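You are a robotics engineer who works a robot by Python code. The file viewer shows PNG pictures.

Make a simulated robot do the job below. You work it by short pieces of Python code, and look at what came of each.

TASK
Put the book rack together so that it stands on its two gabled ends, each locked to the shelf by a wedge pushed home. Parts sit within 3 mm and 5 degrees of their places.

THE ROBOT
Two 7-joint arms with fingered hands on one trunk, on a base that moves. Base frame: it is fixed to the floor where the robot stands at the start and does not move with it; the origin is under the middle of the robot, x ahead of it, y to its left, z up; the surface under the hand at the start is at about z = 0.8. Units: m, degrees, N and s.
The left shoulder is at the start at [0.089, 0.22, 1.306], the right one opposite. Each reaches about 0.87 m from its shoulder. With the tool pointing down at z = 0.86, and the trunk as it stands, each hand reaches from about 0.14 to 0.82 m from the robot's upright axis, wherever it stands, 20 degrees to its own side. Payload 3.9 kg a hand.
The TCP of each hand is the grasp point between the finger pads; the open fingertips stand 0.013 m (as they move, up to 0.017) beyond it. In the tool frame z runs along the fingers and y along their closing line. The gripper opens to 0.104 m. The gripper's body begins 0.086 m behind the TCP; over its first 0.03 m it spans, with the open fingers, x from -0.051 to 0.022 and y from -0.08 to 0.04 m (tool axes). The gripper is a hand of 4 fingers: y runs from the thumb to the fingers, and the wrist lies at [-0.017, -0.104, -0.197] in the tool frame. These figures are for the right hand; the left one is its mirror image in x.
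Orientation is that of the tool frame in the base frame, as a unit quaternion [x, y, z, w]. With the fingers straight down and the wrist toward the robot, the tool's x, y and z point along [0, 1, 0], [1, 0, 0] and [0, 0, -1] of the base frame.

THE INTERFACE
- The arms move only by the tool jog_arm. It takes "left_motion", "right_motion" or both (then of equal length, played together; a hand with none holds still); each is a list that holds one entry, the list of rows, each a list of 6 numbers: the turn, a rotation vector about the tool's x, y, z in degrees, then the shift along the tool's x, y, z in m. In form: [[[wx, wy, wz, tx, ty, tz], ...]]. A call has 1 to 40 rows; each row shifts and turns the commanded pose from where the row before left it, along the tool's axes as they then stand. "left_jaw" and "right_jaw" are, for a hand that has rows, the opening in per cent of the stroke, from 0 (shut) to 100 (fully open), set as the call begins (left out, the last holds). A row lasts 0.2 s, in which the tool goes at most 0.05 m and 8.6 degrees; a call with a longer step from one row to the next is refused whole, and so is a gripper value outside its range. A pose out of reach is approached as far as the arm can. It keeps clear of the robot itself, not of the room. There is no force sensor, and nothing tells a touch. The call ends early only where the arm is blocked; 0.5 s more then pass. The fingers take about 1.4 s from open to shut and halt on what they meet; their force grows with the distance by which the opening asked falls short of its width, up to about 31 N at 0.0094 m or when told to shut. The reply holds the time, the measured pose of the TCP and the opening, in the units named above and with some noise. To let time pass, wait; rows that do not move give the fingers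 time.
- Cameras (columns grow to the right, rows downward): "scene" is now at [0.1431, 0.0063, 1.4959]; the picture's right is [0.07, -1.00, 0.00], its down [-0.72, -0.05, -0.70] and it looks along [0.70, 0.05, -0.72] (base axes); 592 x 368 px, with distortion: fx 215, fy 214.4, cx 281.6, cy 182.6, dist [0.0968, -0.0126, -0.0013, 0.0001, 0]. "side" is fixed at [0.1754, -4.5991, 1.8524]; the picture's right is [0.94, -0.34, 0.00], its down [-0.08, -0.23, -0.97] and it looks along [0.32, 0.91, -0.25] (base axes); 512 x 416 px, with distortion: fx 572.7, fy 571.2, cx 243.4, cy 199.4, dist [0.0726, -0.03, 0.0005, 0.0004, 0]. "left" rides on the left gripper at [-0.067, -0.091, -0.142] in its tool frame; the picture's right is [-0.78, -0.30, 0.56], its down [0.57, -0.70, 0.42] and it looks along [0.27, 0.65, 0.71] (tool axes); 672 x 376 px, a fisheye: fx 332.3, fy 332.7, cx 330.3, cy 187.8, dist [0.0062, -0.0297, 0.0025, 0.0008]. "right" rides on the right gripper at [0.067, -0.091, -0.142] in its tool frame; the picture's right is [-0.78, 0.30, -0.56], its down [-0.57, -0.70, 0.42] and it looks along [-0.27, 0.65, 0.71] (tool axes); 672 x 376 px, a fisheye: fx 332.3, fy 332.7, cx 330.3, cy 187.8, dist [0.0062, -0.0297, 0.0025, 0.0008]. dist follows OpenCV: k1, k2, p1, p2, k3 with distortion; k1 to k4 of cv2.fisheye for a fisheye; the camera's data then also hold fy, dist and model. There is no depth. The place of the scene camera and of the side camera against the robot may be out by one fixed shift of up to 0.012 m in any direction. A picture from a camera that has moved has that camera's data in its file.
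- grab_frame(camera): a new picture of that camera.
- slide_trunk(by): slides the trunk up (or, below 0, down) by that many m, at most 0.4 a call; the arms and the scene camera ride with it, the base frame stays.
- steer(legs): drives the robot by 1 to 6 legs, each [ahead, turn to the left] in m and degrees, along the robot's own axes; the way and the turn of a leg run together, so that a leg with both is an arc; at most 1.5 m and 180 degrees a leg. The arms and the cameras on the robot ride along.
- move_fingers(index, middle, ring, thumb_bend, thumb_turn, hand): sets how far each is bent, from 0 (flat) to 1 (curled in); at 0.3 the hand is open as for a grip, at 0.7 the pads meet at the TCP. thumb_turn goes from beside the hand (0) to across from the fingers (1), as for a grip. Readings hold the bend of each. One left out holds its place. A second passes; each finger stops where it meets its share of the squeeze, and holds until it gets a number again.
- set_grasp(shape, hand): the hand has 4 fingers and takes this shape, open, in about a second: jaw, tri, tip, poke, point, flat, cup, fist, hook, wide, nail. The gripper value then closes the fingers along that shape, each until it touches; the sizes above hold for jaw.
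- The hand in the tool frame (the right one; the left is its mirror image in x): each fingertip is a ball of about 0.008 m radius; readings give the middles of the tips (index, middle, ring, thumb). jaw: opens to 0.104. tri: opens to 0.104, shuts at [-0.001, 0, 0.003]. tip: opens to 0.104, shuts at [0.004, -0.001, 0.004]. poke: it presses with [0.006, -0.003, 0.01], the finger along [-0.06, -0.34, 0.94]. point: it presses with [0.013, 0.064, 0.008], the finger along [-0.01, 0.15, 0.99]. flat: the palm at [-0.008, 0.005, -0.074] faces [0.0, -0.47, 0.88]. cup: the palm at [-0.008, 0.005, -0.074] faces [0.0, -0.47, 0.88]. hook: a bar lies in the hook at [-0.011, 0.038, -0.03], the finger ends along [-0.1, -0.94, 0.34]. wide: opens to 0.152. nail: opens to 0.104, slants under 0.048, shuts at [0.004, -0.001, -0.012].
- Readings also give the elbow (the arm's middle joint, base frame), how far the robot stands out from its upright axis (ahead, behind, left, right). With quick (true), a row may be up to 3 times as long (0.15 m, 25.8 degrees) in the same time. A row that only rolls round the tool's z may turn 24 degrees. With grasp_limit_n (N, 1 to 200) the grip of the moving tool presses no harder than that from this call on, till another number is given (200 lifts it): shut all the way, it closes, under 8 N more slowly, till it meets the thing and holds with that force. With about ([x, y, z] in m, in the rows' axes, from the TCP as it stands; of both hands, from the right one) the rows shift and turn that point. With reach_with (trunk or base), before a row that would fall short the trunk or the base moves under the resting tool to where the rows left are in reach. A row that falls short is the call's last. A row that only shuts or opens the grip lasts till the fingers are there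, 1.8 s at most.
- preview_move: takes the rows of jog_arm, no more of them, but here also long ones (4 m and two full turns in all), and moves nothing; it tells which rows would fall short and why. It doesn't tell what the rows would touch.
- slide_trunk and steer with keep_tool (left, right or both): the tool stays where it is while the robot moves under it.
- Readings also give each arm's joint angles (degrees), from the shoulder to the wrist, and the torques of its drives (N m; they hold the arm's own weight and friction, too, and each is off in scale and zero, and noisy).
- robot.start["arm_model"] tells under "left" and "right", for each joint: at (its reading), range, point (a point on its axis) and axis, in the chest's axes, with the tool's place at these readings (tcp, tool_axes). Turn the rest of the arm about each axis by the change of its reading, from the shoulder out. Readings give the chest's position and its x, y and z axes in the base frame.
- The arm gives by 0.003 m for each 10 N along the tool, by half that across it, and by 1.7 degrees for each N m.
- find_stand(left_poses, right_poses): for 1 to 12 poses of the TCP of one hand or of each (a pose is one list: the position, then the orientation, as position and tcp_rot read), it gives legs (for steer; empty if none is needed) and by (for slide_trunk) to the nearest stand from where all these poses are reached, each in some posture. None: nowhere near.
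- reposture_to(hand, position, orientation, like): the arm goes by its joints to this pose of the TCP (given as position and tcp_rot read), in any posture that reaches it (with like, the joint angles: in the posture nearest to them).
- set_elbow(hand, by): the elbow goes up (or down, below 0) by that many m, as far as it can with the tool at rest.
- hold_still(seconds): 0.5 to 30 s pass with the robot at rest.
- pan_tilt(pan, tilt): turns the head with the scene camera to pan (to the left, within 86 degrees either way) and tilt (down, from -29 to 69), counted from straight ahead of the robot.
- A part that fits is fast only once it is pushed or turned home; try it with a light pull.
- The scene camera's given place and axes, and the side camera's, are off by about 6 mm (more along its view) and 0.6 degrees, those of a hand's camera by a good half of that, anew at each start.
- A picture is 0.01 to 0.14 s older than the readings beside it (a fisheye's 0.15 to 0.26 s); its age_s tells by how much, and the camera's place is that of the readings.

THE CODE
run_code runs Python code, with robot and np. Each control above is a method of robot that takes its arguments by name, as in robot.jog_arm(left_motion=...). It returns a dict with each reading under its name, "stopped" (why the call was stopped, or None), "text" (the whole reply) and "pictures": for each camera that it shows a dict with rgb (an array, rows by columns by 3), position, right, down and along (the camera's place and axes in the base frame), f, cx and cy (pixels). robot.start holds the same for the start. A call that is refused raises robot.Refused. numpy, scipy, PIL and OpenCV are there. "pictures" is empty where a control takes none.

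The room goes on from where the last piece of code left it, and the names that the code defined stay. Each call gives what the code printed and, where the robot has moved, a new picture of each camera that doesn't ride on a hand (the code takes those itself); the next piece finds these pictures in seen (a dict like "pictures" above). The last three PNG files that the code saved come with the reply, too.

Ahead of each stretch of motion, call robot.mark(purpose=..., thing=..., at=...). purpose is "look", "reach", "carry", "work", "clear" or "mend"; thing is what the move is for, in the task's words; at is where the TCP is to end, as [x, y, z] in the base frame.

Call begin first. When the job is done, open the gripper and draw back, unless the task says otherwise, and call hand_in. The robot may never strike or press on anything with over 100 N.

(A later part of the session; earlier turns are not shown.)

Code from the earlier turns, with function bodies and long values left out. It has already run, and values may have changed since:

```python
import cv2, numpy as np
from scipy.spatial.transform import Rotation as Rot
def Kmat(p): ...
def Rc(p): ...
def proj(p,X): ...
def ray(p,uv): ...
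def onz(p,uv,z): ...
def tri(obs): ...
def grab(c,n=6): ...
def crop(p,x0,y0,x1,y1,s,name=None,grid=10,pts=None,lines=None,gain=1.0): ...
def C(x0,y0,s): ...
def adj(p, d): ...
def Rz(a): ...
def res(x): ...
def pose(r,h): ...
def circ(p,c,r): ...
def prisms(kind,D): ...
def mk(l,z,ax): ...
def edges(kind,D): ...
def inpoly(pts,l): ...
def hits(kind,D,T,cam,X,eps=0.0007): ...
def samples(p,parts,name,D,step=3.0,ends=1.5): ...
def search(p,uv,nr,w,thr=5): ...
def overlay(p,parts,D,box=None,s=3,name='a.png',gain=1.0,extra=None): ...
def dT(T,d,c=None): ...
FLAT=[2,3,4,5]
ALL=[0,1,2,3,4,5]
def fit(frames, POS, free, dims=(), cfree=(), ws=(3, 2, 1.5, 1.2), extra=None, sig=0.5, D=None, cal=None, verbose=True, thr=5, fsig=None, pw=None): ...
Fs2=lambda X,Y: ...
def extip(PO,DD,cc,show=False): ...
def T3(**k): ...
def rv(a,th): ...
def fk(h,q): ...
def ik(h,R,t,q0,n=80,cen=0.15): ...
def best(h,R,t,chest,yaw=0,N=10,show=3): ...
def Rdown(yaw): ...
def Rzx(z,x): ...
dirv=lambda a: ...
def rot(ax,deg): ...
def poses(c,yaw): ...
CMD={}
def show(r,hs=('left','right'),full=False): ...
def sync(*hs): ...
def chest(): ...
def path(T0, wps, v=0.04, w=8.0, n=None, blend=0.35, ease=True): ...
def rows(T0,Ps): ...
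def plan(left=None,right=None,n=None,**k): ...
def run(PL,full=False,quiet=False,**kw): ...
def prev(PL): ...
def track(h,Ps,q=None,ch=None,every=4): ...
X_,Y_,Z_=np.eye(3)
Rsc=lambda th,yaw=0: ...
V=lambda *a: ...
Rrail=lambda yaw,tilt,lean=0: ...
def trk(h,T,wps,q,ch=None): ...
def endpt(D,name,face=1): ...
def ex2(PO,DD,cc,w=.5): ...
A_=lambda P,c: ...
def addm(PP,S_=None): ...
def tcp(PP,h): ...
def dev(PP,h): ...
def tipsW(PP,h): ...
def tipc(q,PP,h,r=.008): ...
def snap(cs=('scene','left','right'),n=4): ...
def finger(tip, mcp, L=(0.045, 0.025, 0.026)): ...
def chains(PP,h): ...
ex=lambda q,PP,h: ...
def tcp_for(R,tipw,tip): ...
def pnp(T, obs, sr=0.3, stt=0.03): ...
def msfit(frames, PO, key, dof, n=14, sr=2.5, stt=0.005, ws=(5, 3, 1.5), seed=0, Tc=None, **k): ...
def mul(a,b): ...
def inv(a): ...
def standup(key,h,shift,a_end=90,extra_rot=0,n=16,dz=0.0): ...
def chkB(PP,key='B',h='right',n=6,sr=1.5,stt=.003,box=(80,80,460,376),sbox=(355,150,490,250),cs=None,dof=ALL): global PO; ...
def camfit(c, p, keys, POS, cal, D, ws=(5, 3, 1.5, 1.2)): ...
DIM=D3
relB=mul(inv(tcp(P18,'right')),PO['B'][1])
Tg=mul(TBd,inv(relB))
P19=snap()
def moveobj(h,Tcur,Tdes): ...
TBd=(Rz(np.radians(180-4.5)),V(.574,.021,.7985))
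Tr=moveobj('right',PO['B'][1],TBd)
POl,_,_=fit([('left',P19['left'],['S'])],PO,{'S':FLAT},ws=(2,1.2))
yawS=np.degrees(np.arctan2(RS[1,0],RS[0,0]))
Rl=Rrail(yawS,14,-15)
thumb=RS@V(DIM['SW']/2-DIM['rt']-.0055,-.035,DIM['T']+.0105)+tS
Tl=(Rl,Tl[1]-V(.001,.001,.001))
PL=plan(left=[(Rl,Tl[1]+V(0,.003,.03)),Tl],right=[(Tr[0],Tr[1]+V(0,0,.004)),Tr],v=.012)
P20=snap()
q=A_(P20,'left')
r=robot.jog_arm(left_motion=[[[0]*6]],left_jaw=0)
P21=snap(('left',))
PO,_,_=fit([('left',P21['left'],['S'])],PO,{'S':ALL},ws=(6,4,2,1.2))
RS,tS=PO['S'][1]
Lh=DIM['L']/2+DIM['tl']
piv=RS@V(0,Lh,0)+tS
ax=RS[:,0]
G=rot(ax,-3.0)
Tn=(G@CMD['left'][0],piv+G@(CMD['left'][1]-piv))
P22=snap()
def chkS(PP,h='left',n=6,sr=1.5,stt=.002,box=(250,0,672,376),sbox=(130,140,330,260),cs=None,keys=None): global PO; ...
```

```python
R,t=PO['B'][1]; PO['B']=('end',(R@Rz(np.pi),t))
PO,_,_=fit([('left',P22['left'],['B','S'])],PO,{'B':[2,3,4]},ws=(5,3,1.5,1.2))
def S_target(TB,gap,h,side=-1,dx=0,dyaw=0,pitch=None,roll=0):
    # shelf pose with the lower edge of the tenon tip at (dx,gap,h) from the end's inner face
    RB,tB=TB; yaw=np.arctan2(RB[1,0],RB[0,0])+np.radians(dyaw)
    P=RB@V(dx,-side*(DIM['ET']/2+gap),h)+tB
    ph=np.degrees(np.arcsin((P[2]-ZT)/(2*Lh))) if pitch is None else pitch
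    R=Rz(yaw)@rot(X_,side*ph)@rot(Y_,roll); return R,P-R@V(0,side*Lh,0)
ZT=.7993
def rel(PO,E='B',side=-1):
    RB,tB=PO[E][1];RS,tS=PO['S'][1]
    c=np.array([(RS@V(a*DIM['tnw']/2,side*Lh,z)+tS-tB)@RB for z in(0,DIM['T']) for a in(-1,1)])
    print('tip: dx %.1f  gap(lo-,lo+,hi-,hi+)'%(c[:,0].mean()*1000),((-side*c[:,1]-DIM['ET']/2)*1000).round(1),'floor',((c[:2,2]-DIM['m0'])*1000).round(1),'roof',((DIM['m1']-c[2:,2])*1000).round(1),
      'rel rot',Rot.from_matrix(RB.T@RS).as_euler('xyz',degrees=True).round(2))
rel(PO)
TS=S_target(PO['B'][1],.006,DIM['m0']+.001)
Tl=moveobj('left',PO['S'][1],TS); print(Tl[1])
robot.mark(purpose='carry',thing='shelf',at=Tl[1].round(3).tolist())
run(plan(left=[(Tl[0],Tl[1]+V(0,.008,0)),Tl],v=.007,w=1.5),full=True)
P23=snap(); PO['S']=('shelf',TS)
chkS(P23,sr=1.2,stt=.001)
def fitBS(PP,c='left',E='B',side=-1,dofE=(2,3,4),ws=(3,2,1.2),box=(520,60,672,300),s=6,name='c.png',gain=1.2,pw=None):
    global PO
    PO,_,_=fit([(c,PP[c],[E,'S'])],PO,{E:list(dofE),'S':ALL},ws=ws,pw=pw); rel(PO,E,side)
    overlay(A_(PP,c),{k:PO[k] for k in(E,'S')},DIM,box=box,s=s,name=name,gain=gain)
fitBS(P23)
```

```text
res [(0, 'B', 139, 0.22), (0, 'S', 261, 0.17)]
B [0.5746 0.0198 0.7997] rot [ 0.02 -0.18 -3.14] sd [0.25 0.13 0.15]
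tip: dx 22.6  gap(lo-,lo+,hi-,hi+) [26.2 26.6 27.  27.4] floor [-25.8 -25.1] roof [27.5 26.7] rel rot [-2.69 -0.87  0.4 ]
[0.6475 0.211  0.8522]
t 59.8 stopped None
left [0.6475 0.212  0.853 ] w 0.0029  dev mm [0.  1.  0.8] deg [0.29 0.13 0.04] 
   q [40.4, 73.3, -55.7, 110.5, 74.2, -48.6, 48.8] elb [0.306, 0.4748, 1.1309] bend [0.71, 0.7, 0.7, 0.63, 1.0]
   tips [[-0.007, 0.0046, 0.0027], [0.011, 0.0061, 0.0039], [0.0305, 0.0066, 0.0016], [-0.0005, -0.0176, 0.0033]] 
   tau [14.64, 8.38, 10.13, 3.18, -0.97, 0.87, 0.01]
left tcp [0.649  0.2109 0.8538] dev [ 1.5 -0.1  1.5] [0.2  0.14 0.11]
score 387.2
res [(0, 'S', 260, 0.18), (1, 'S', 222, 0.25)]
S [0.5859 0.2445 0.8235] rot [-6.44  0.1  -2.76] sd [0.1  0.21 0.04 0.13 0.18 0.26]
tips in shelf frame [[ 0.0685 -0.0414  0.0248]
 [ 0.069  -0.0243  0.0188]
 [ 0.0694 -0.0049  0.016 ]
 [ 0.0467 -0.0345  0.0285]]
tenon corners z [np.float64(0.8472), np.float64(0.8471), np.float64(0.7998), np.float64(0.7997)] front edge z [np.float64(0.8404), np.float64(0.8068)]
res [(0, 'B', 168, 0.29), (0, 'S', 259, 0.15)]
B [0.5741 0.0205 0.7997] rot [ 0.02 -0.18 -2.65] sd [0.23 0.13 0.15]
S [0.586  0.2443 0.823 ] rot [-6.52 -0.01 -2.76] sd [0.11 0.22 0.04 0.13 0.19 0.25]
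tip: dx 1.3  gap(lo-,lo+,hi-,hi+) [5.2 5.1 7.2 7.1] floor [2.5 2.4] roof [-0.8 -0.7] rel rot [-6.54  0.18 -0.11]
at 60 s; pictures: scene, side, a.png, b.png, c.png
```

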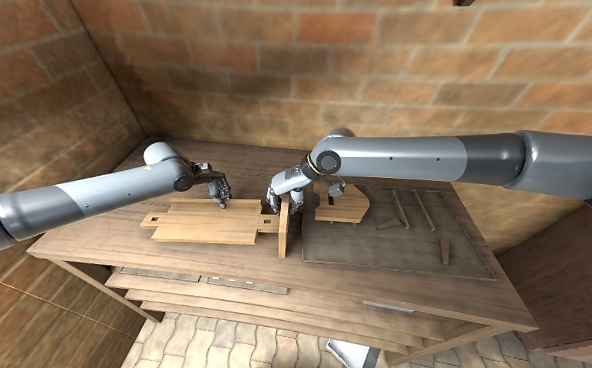

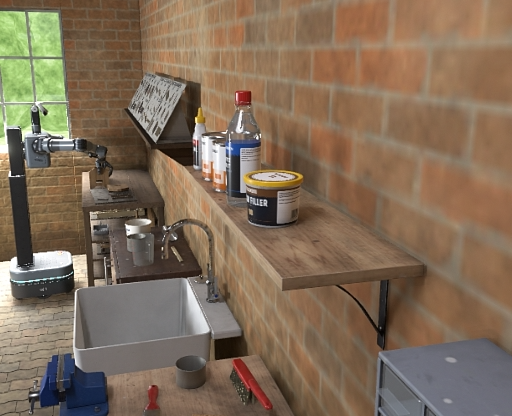

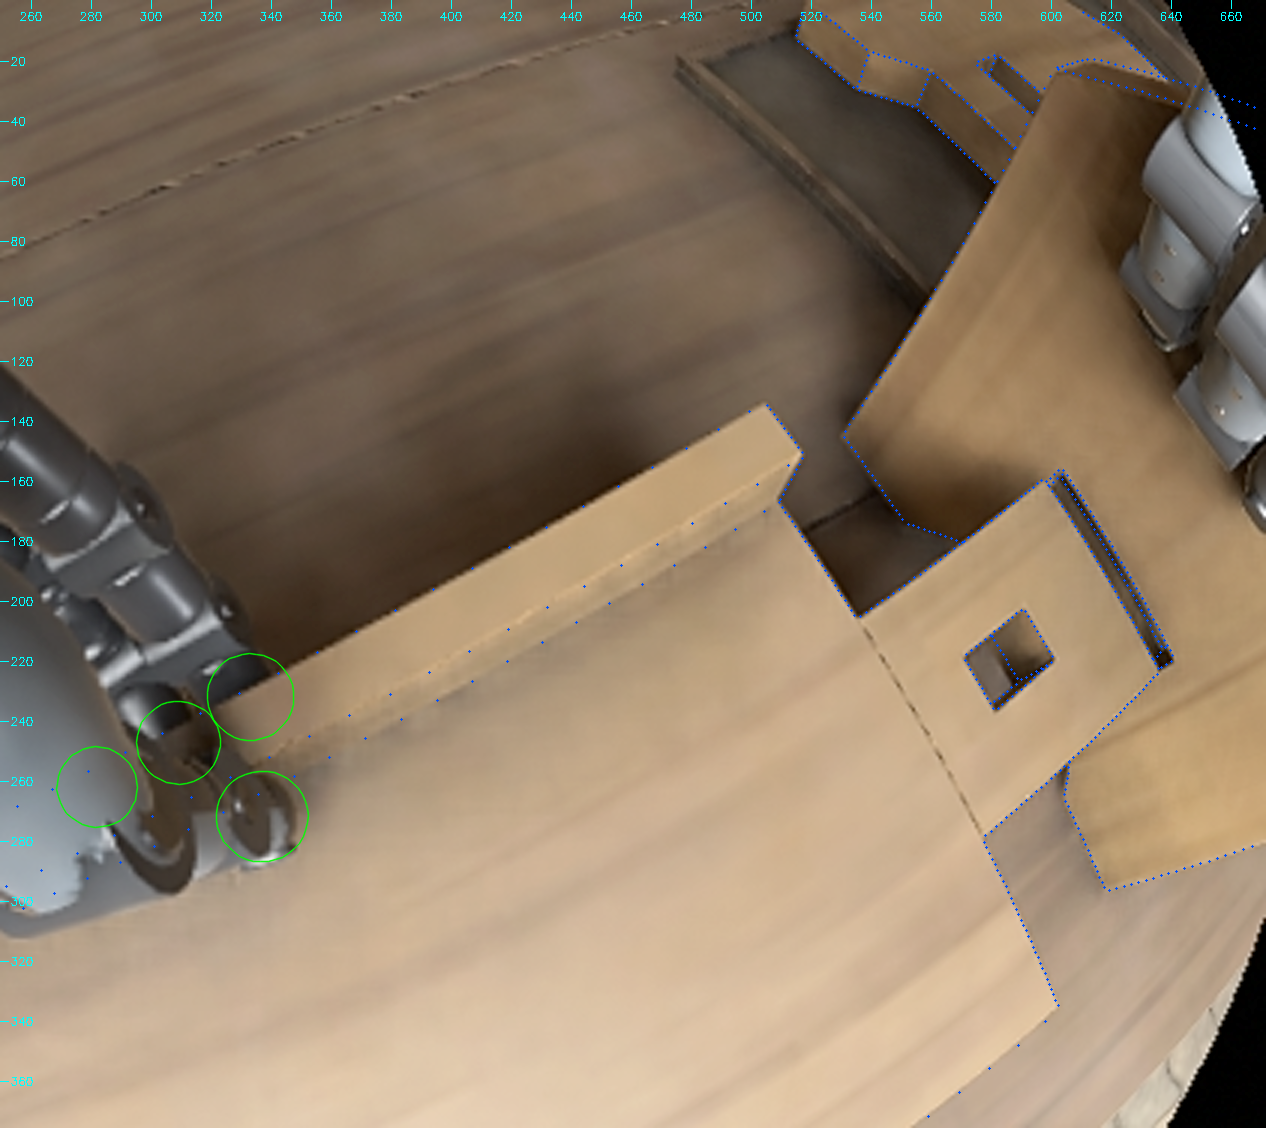

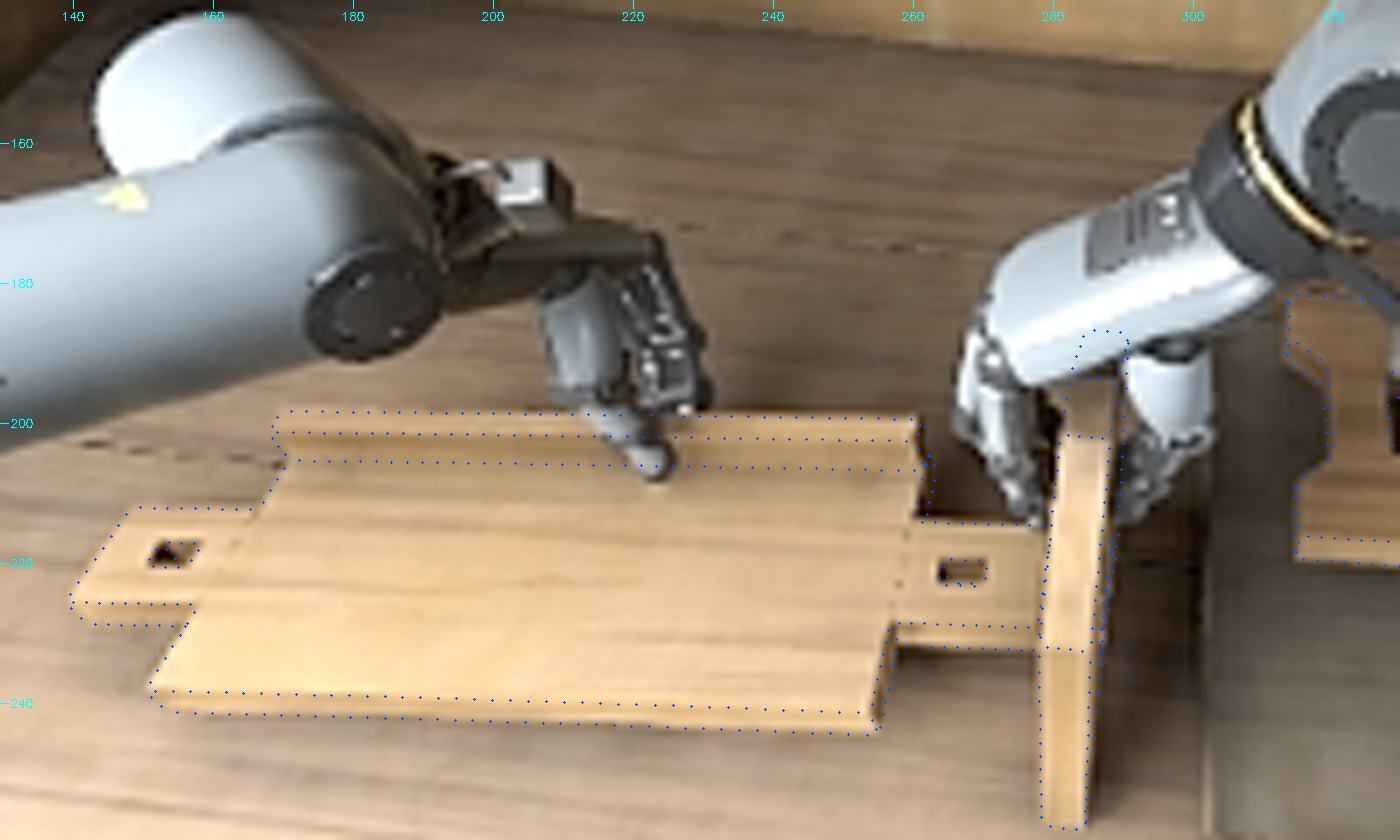

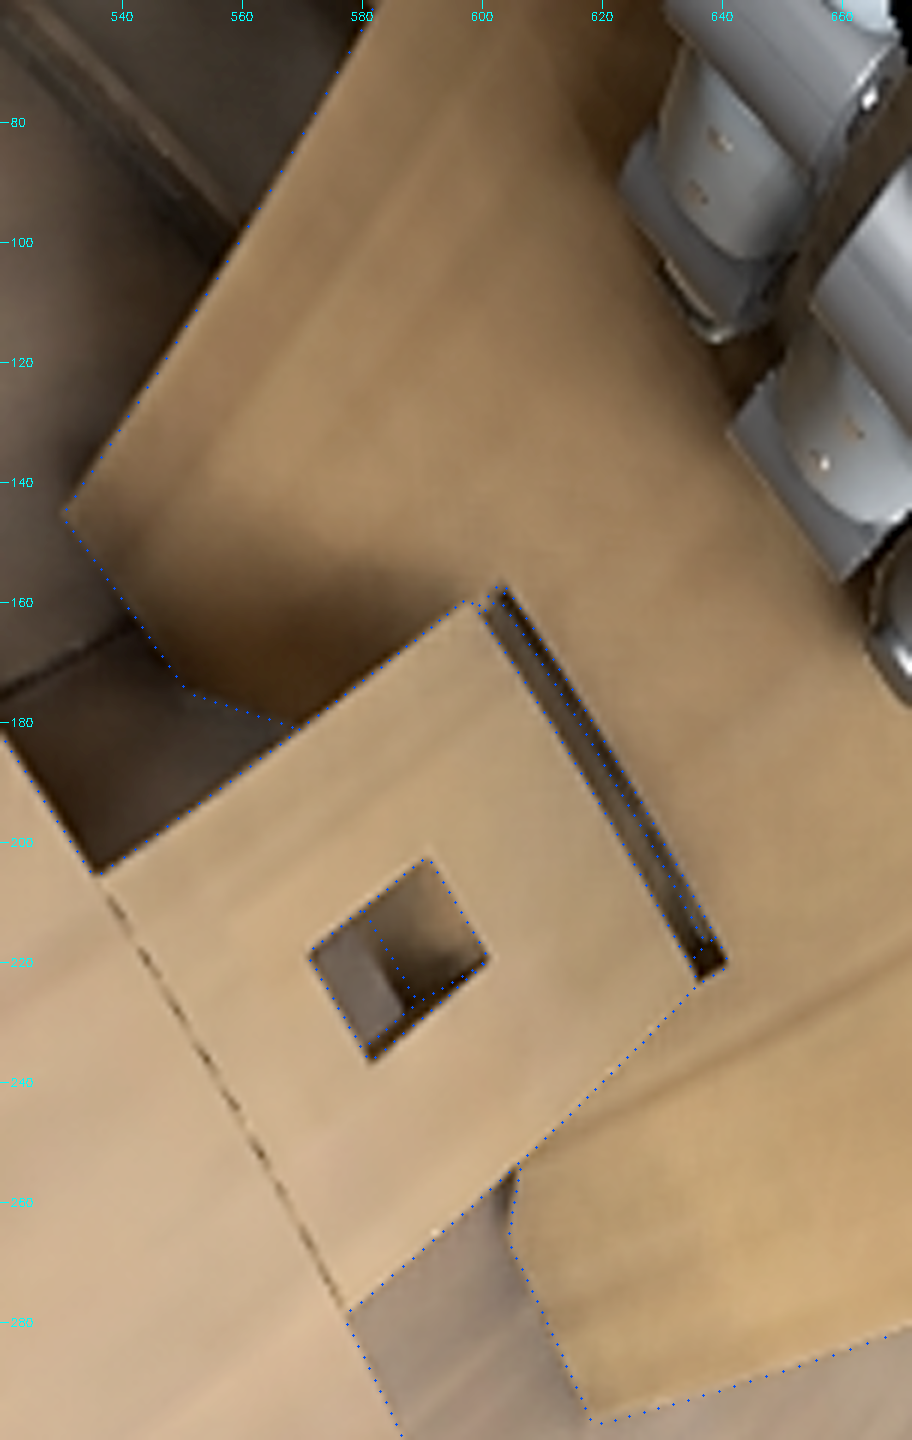

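```python
POk=dict(PO)
fitBS(P23,dofE=(2,3,4,5),ws=(2,1.5,1.2),box=(580,140,660,240),s=12,name='a.png')
fitBS(P23,dofE=ALL,ws=(2,1.5,1.2),box=(580,140,660,240),s=12,name='b.png')
fit([('right',P23['right'],['B'])],PO,{'B':ALL},ws=(4,2,1.2));
fit([('scene',P23['scene'],['B','S'])],PO,{'B':FLAT,'S':ALL},ws=(2,1.2));
```

```text
res [(0, 'B', 167, 0.18), (0, 'S', 259, 0.15)]
B [0.5742 0.0199 0.799 ] rot [ 0.02 -0.18 -2.83] sd [0.23 0.14 0.28 0.25]
S [0.586  0.2443 0.823 ] rot [-6.52 -0.01 -2.76] sd [0.11 0.22 0.04 0.13 0.19 0.25]
tip: dx 1.1  gap(lo-,lo+,hi-,hi+) [5.8 5.8 7.7 7.8] floor [3.2 3. ] roof [-1.5 -1.3] rel rot [-6.54  0.18  0.08]
res [(0, 'B', 166, 0.14), (0, 'S', 259, 0.15)]
B [0.5745 0.0202 0.7992] rot [ 0.24 -0.54 -2.46] sd [0.28 0.19 0.28 0.2  0.32 0.32]
S [0.586  0.2443 0.823 ] rot [-6.52 -0.01 -2.76] sd [0.11 0.22 0.04 0.13 0.19 0.25]
tip: dx 1.3  gap(lo-,lo+,hi-,hi+) [5.7 5.5 7.8 7.5] floor [3.1 2.7] roof [-1.4 -0.9] rel rot [-6.76  0.54 -0.31]
res [(0, 'B', 297, 0.15)]
B [0.5721 0.0192 0.8004] rot [ 0.27  0.   -2.87] sd [0.07 0.08 0.09 0.17 0.14 0.2 ]
res [(0, 'B', 75, 0.24), (0, 'S', 217, 0.15)]
B [0.5775 0.023  0.7968] rot [ 0.24 -0.54 -0.66] sd [0.51 5.05 0.56 7.62]
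S [0.5872 0.2449 0.8228] rot [-6.38 -0.17 -2.74] sd [0.6  0.91 0.47 2.55 1.41 3.59]
at 60 s; pictures: a.png, b.png
```

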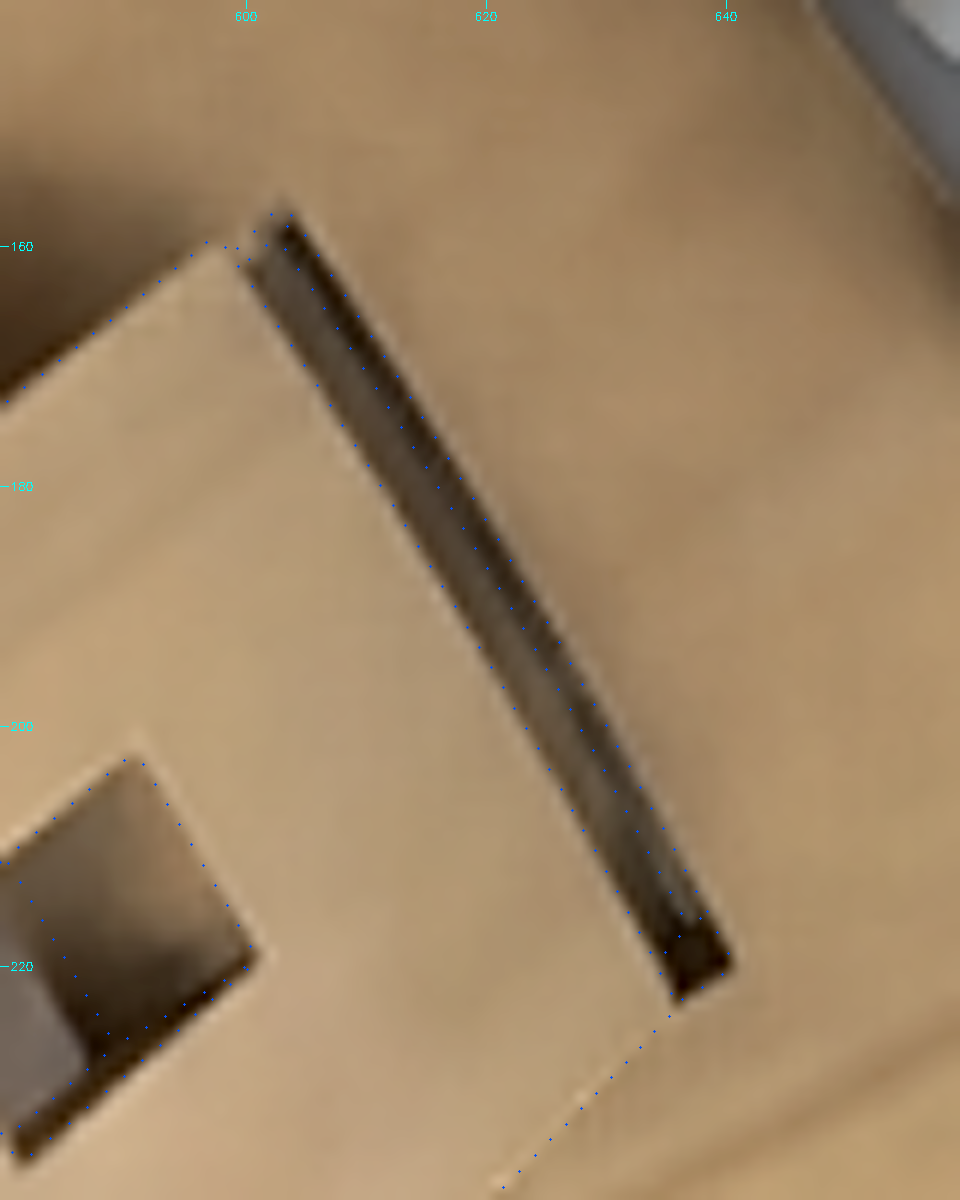

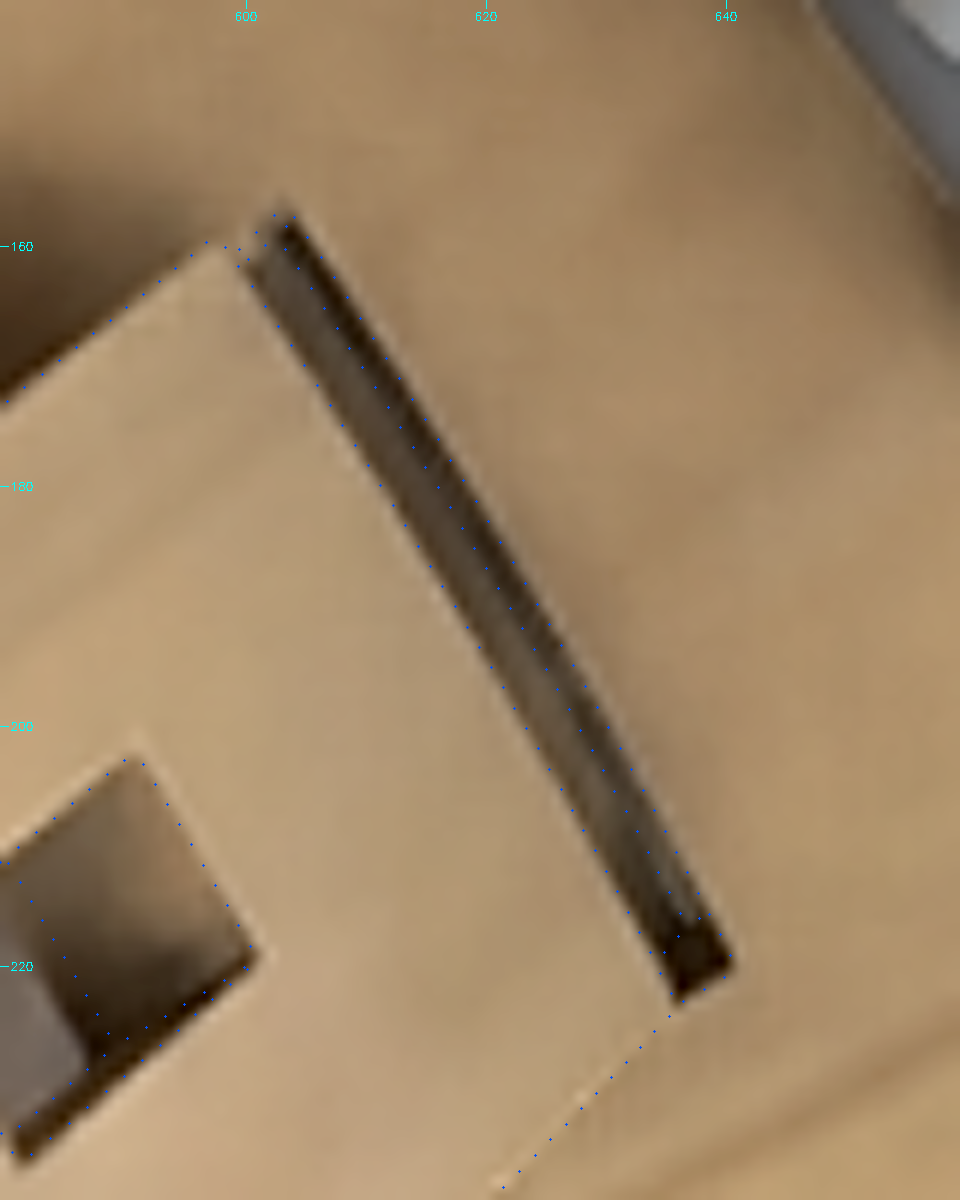

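```python
def nudge(h,d,rv_=None,about=None):
    R,t=CMD[h]
    if rv_ is not None:
        G=Rot.from_rotvec(np.radians(rv_)).as_matrix(); c=t if about is None else about; R,t=G@R,c+G@(t-c)
    return R,t+np.array(d)
RB,tB=PO['B'][1]; RS,tS=PO['S'][1]; ux=dirv(-2.8); uy=dirv(87.2)
piv=RS@V(0,Lh,0)+tS
Tl=nudge('left',-.0012*ux-.0048*uy,ux*np.degrees(.0019/.4227),piv)
robot.mark(purpose='work',thing='shelf',at=(Tl[1]-.06*uy).round(3).tolist())
run(plan(left=[Tl],n=3))
P24=snap(('left','right'),6)
PO['S']=('shelf',mul(mul(tcp(P24,'left'),inv(tcp(P23,'left'))),PO['S'][1]))
fitBS(P24,dofE=(2,3,4,5),ws=(3,2,1.5,1.2),box=(580,140,660,240),s=12,name='a.png')
fitBS(P24,dofE=ALL,ws=(1.5,1.2),box=(500,0,672,376),s=3,name='b.png')
```

```text
t 60.7 stopped None
left [0.6466 0.2051 0.8522] w 0.0028  dev mm [ 0.6 -0.9  1.1] deg [-0.07  0.22 -0.05] 
   q [40.3, 72.9, -55.9, 111.1, 73.3, -48.7, 49.8] elb [0.3031, 0.4765, 1.1283] bend [0.71, 0.71, 0.7, 0.63, 1.0]
res [(0, 'B', 158, 0.17), (0, 'S', 256, 0.16)]
B [0.5748 0.0209 0.7991] rot [ 0.24 -0.54 -2.73] sd [0.25 0.14 0.27 0.26]
S [0.5844 0.24   0.8228] rot [-6.36  0.07 -2.33] sd [0.11 0.22 0.05 0.13 0.19 0.27]
tip: dx 1.2  gap(lo-,lo+,hi-,hi+) [0.3 0.7 2.3 2.7] floor [2.5 1.9] roof [-0.7 -0.2] rel rot [-6.59  0.61  0.4 ]
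res [(0, 'B', 158, 0.17), (0, 'S', 256, 0.16)]
B [0.5748 0.0209 0.7991] rot [ 0.25 -0.54 -2.73] sd [0.29 0.2  0.3  0.21 0.32 0.31]
S [0.5844 0.24   0.8228] rot [-6.36  0.07 -2.33] sd [0.11 0.22 0.05 0.13 0.19 0.27]
tip: dx 1.2  gap(lo-,lo+,hi-,hi+) [0.3 0.7 2.3 2.7] floor [2.5 1.9] roof [-0.8 -0.2] rel rot [-6.6   0.61  0.4 ]
at 61 s; pictures: scene, side, a.png, b.png
```

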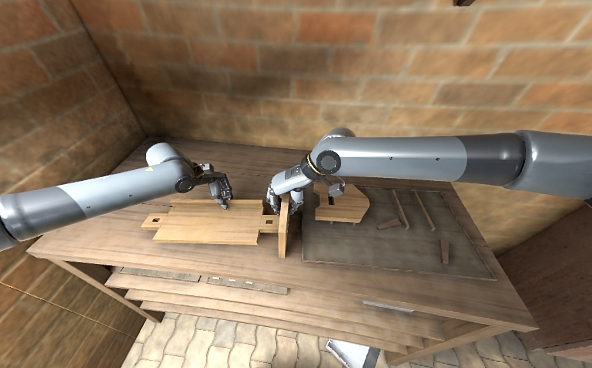

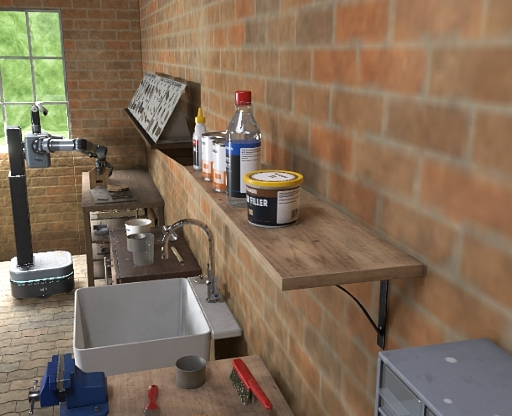

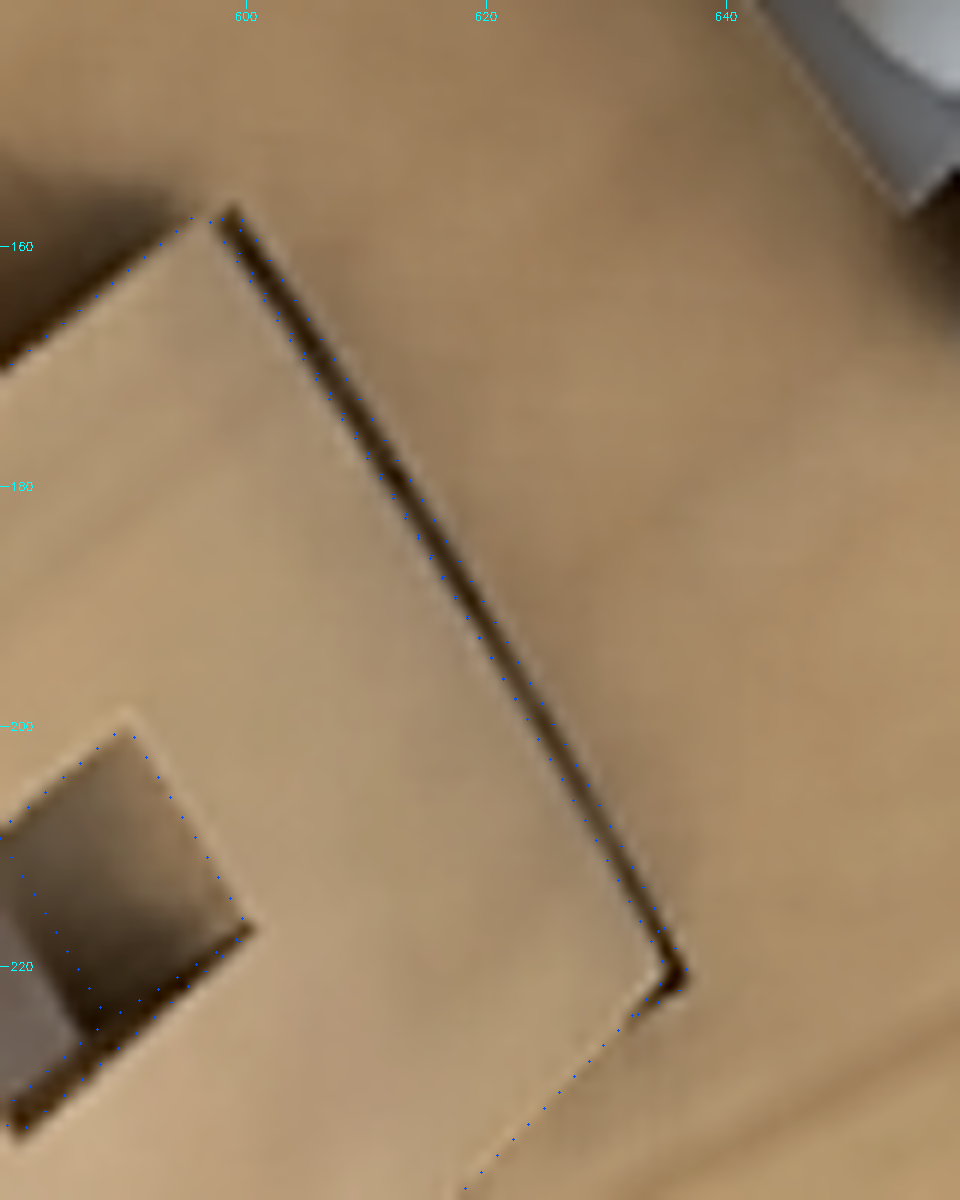

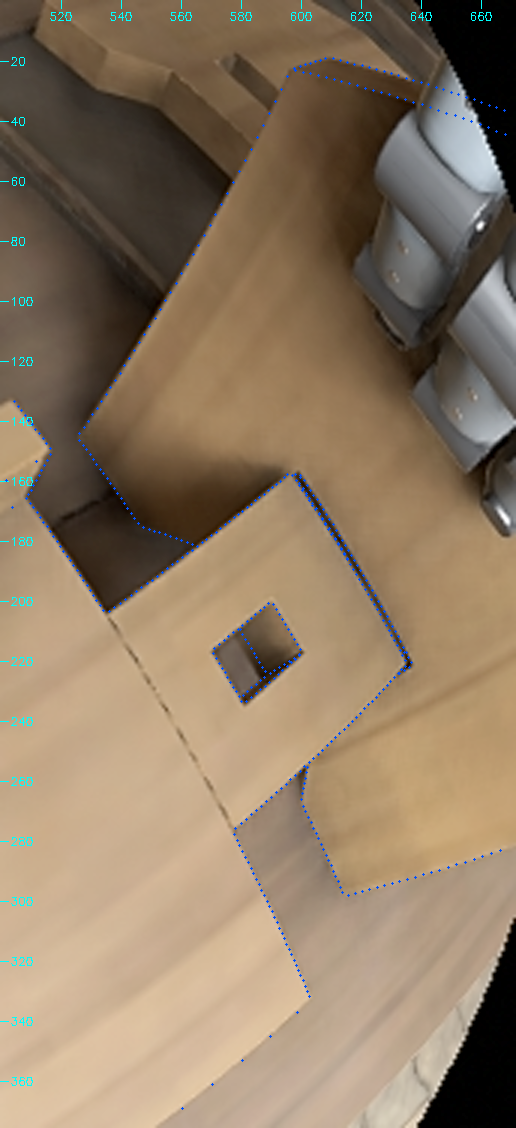

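```python
RS,tS=PO['S'][1]; piv=RS@V(0,Lh,0)+tS
Tl=nudge('left',-.0011*ux-.0003*uy,ux*np.degrees(.0013/.4227),piv)
run(plan(left=[Tl],n=1))
P25=snap(('left','right'),6)
PO['S']=('shelf',mul(mul(tcp(P25,'left'),inv(tcp(P24,'left'))),PO['S'][1]))
fitBS(P25,dofE=(2,3,4,5),ws=(3,2,1.5,1.2),box=(580,140,660,240),s=12,name='a.png')
crop(P25['left'],580,140,660,240,12,'b.png',gain=1.2);
```

```text
t 61.3 stopped None
left [0.6453 0.2059 0.8525] w 0.0028  dev mm [0.4 0.3 2.1] deg [ 0.08  0.19 -0.17] 
   q [40.4, 72.9, -56.0, 111.2, 72.9, -48.9, 49.9] elb [0.3031, 0.4765, 1.1283] bend [0.71, 0.71, 0.7, 0.63, 1.0]
res [(0, 'B', 160, 0.17), (0, 'S', 256, 0.16)]
B [0.5752 0.0203 0.7988] rot [ 0.25 -0.54 -2.63] sd [0.28 0.16 0.29 0.26]
S [0.5841 0.2386 0.8215] rot [-6.31  0.07 -2.3 ] sd [0.11 0.22 0.05 0.13 0.19 0.27]
tip: dx 0.7  gap(lo-,lo+,hi-,hi+) [-0.4 -0.1  1.6  1.9] floor [1.2 0.7] roof [0.5 1. ] rel rot [-6.56  0.61  0.33]
at 61 s; pictures: scene, side, a.png, b.png
```

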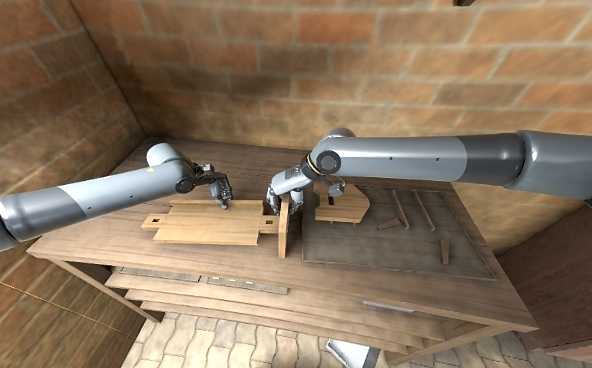

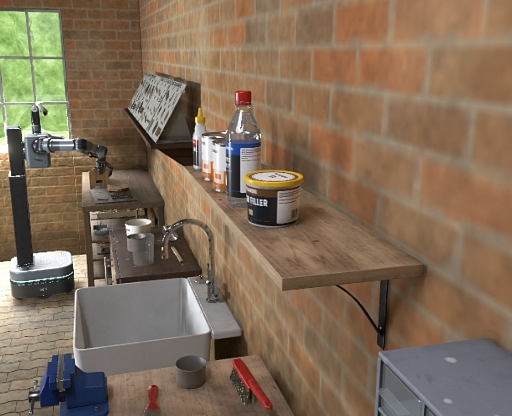

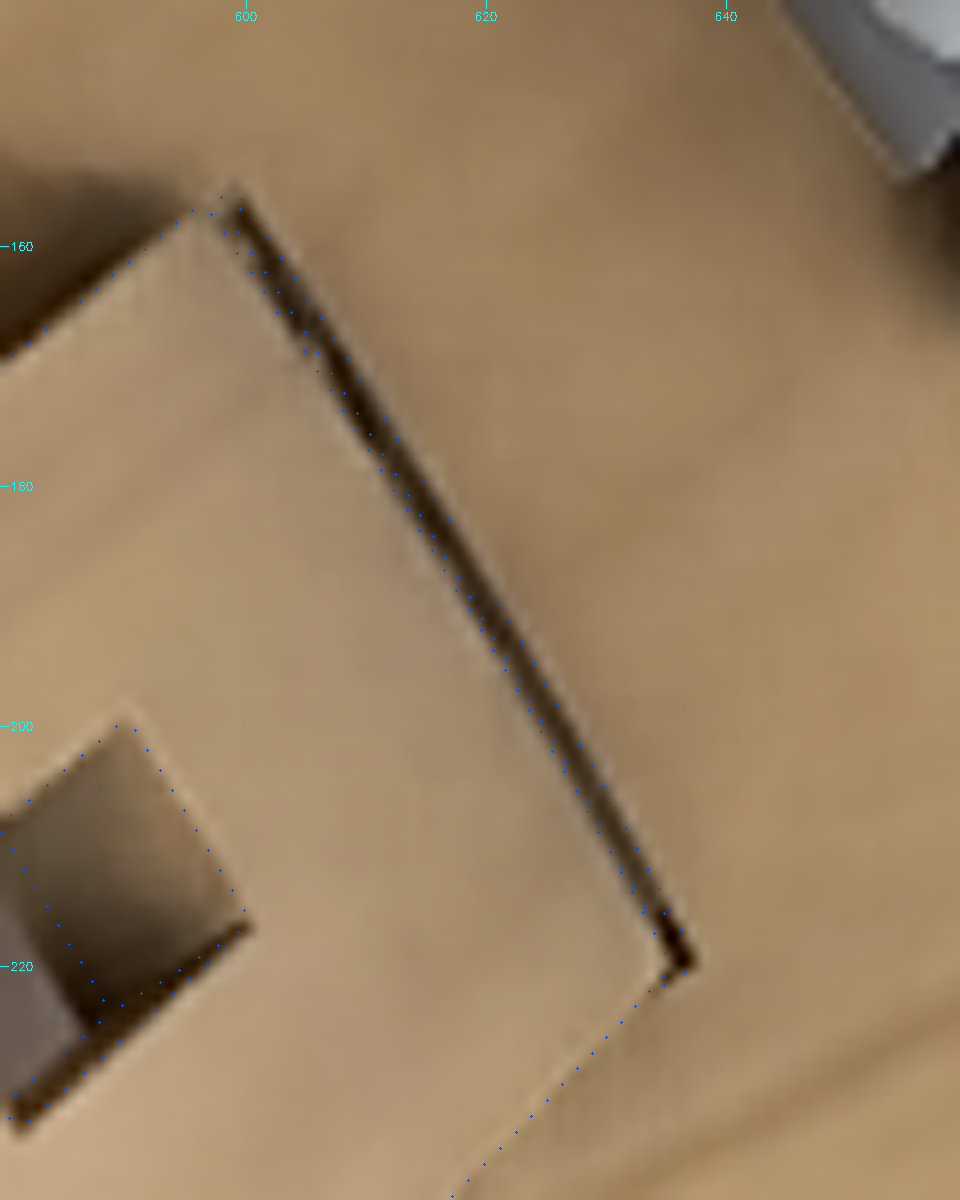

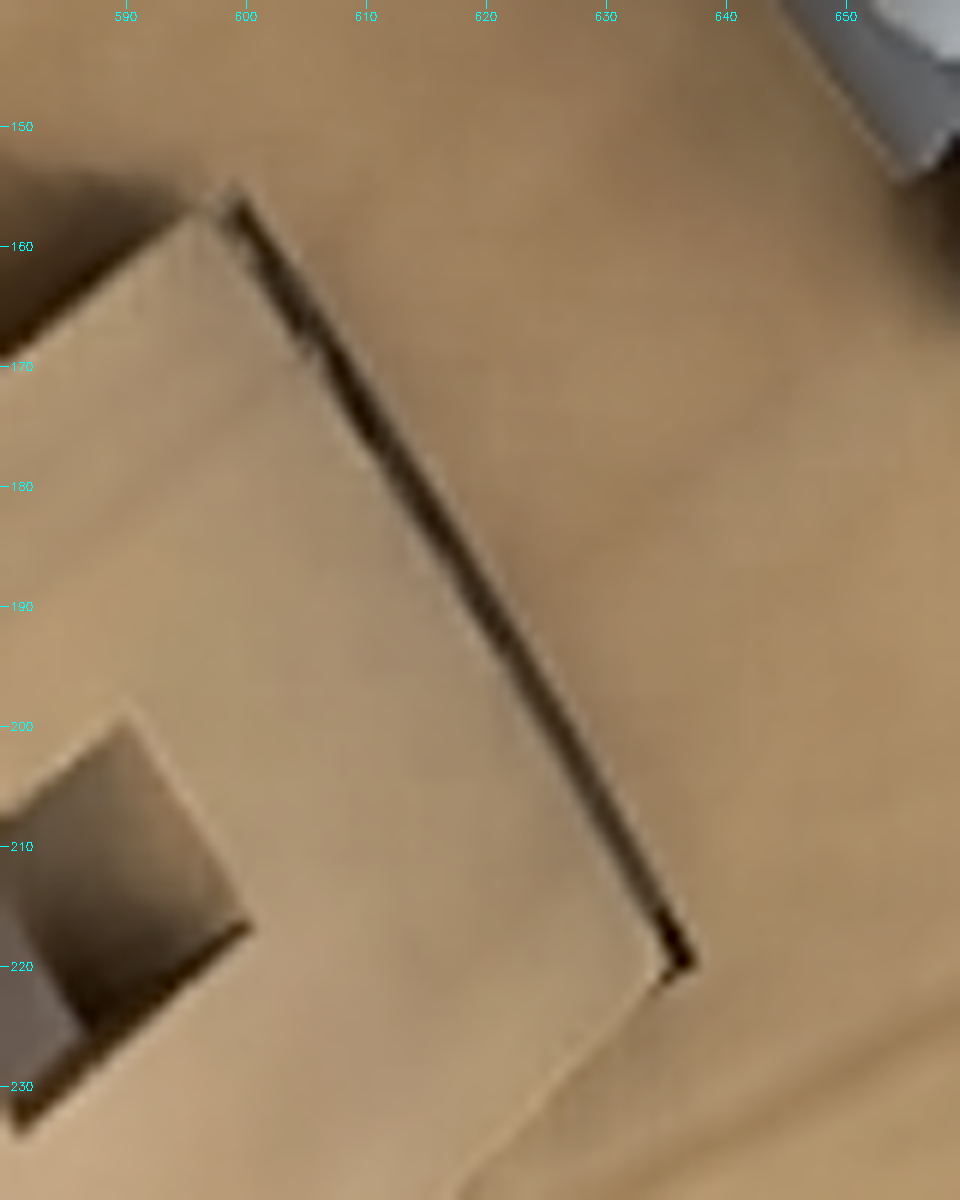

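```python
R0,t0=CMD['left']
Ps=[(R0,t0-.0008*ux),(R0,t0-.0009*ux-.001*uy),(R0,t0-.001*ux-.0035*uy),(R0,t0-.001*ux-.0065*uy)]
run({'left':Ps})
P26=snap(('left','right'),6)
PO['S']=('shelf',mul(mul(tcp(P26,'left'),inv(tcp(P25,'left'))),PO['S'][1]))
fitBS(P26,dofE=(0,2,3,4,5),ws=(4,3,2,1.5,1.2),box=(540,120,672,260),s=8,name='a.png')
fit([('right',P26['right'],['B'])],PO,{'B':ALL},ws=(4,2,1.2));
```

```text
t 62.6 stopped None
left [0.6449 0.2005 0.8525] w 0.0028  dev mm [1.3 1.3 2.1] deg [ 0.07  0.04 -0.14] 
   q [40.4, 72.4, -56.2, 111.7, 71.8, -49.1, 51.2] elb [0.3062, 0.474, 1.1267] bend [0.71, 0.71, 0.7, 0.63, 1.0]
res [(0, 'B', 143, 0.12), (0, 'S', 235, 0.17)]
B [0.5741 0.0178 0.7986] rot [-1.11 -0.6  -2.66] sd [0.28 0.26 0.16 0.33 0.29]
S [0.5819 0.2327 0.8211] rot [-6.34  0.11 -2.16] sd [0.14 0.23 0.05 0.13 0.2  0.28]
tip: dx 0.3  gap(lo-,lo+,hi-,hi+) [-5.1 -4.7 -3.6 -3.1] floor [1.4 0.8] roof [0.3 0.9] rel rot [-5.22  0.7   0.51]
res [(0, 'B', 305, 0.13)]
B [0.5715 0.0173 0.8001] rot [-0.65  0.17 -3.15] sd [0.07 0.08 0.1  0.16 0.12 0.2 ]
at 63 s; pictures: scene, side, a.png
```

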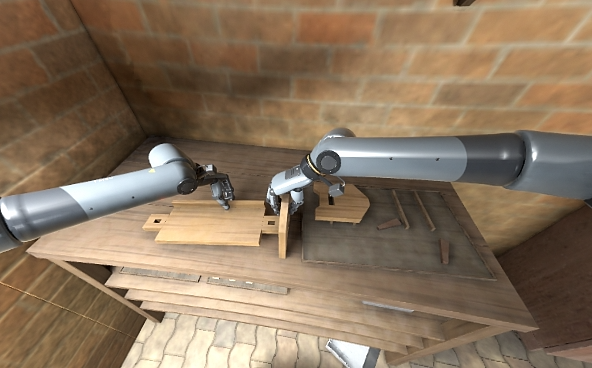

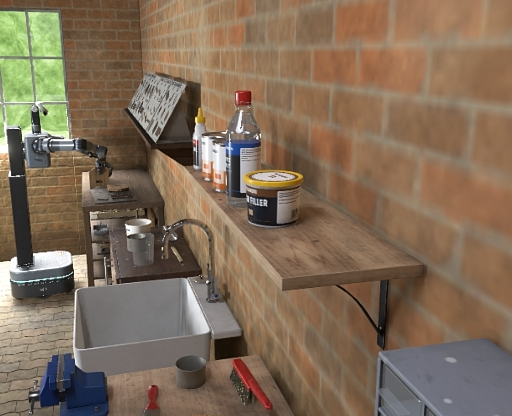

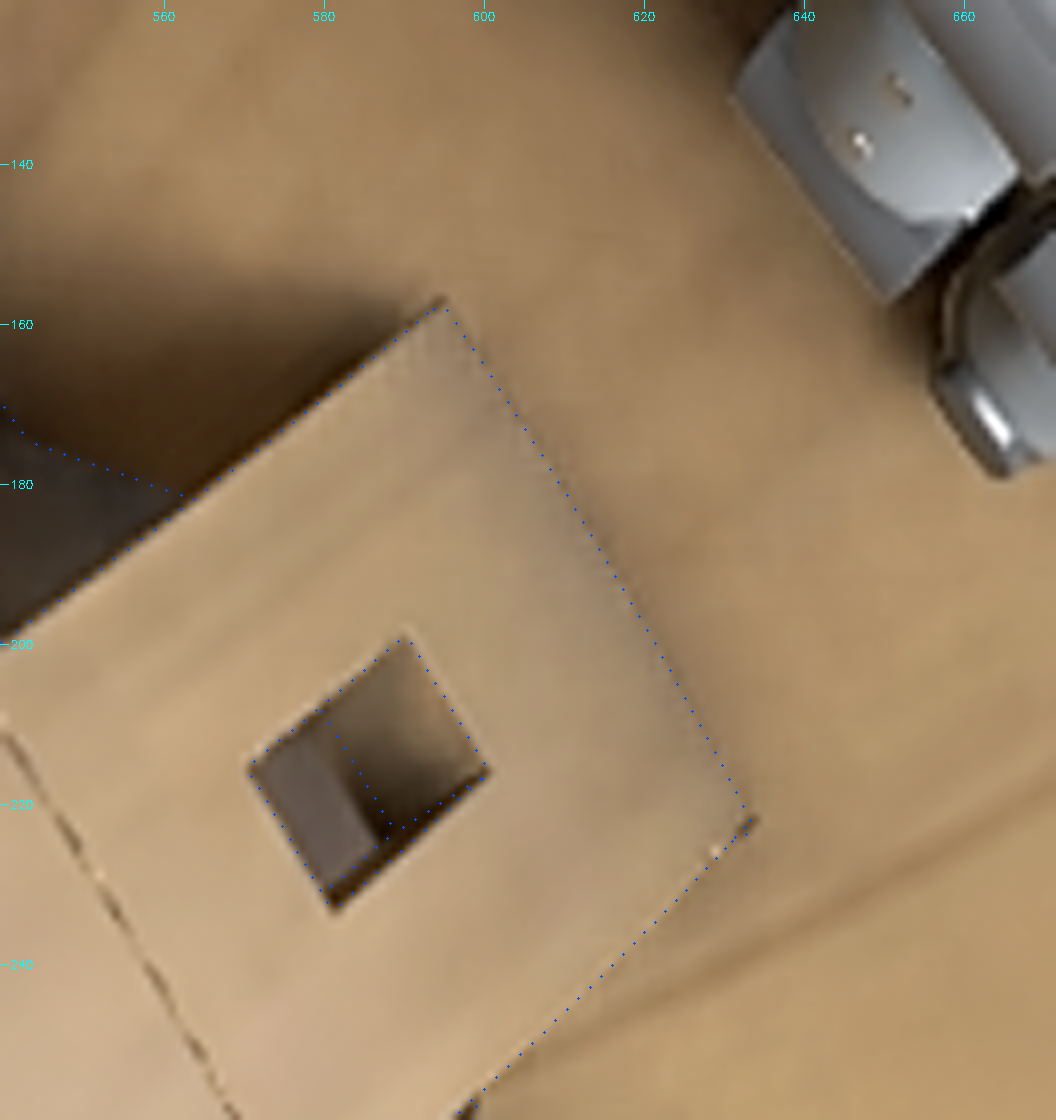

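```python
RB,tB=PO['B'][1]; RS,tS=PO['S'][1]
ux=dirv(-2.4); uy=dirv(87.6)
Pm=RB@V(0,DIM['ET']/2,DIM['m0'])+tB
def feed(h,Pm,RS,d0,d1,side,n,T0=None):
    # slide the shelf through the mortise at Pm, its far tenon staying on the bench
    T0=T0 or CMD[h]; hh=(2*Lh-d0)*abs(RS[2,1]); out=[]
    sp=np.ones(n); sp[[0,-1]]=.5
    for u in np.cumsum(sp)/sp.sum():
        d=d0+(d1-d0)*u; G=rot(ux,side*np.degrees(np.arcsin(hh/(2*Lh-d))-np.arcsin(hh/(2*Lh-d0))))
        out.append((G@T0[0],Pm+G@(T0[1]+side*(d-d0)*RS[:,1]-Pm)))
    return out
Tr=nudge('right',V(0,0,0),-6.3*ux+V(0,0,.4),Pm)
Pr=path(CMD['right'],[Tr],n=4)+[Tr]*4
Pl=[CMD['left']]*2+feed('left',Pm,RS,.005,.033,-1,6)
run({'left':Pl,'right':Pr})
P27=snap(n=6)
PO['S']=('shelf',mul(mul(tcp(P27,'left'),inv(tcp(P26,'left'))),PO['S'][1]))
PO['B']=('end',mul(mul(tcp(P27,'right'),inv(tcp(P26,'right'))),PO['B'][1]))
PO=msfit([('right',P27['right'],['B'])],PO,'B',ALL,n=5,sr=1,stt=.001,Tc=tcp(P27,'right')[1])
fitBS(P27,dofE=ALL,ws=(4,3,2,1.5,1.2),box=(440,0,672,376),s=3,name='a.png')
overlay(A_(P27,'right'),PO,DIM,box=(120,120,460,376),s=3,name='b.png',gain=1.2);
```

```text
t 65.0 stopped None
left [0.6426 0.1731 0.8536] w 0.0028  dev mm [0.  1.7 1.3] deg [-0.04  0.27 -0.19] 
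   q [41.2, 69.6, -56.7, 112.7, 68.7, -50.4, 55.0] elb [0.3168, 0.4675, 1.1194] bend [0.71, 0.71, 0.7, 0.63, 1.0]
right [0.5739 0.0325 0.9239] w 0.0042  dev mm [ 1.4  1.4 -0.5] deg [ 0.03  0.13 -0.4 ] 
   q [85.3, 51.3, -85.6, 111.2, 104.3, -46.1, -18.6] elb [0.4361, -0.353, 1.2236] bend [0.66, 0.68, 0.69, 0.64, 1.0]
score 216.9
res [(0, 'B', 265, 0.11)]
B [0.5712 0.0131 0.8006] rot [-6.76  0.19 -2.96] sd [0.08 0.08 0.09 0.16 0.13 0.2 ]
res [(0, 'B', 113, 0.08), (0, 'S', 183, 0.21)]
B [0.5747 0.0152 0.7999] rot [-6.64 -0.27 -2.77] sd [0.34 0.23 0.43 0.35 0.49 0.46]
S [0.5812 0.2053 0.824 ] rot [-6.78  0.56 -2.15] sd [0.16 0.23 0.05 0.13 0.23 0.29]
tip: dx 0.2  gap(lo-,lo+,hi-,hi+) [-34.5 -33.9 -34.5 -33.9] floor [1.9 1.2] roof [-0.3  0.4] rel rot [-0.14  0.75  0.71]
at 65 s; pictures: scene, side, a.png, b.png
```

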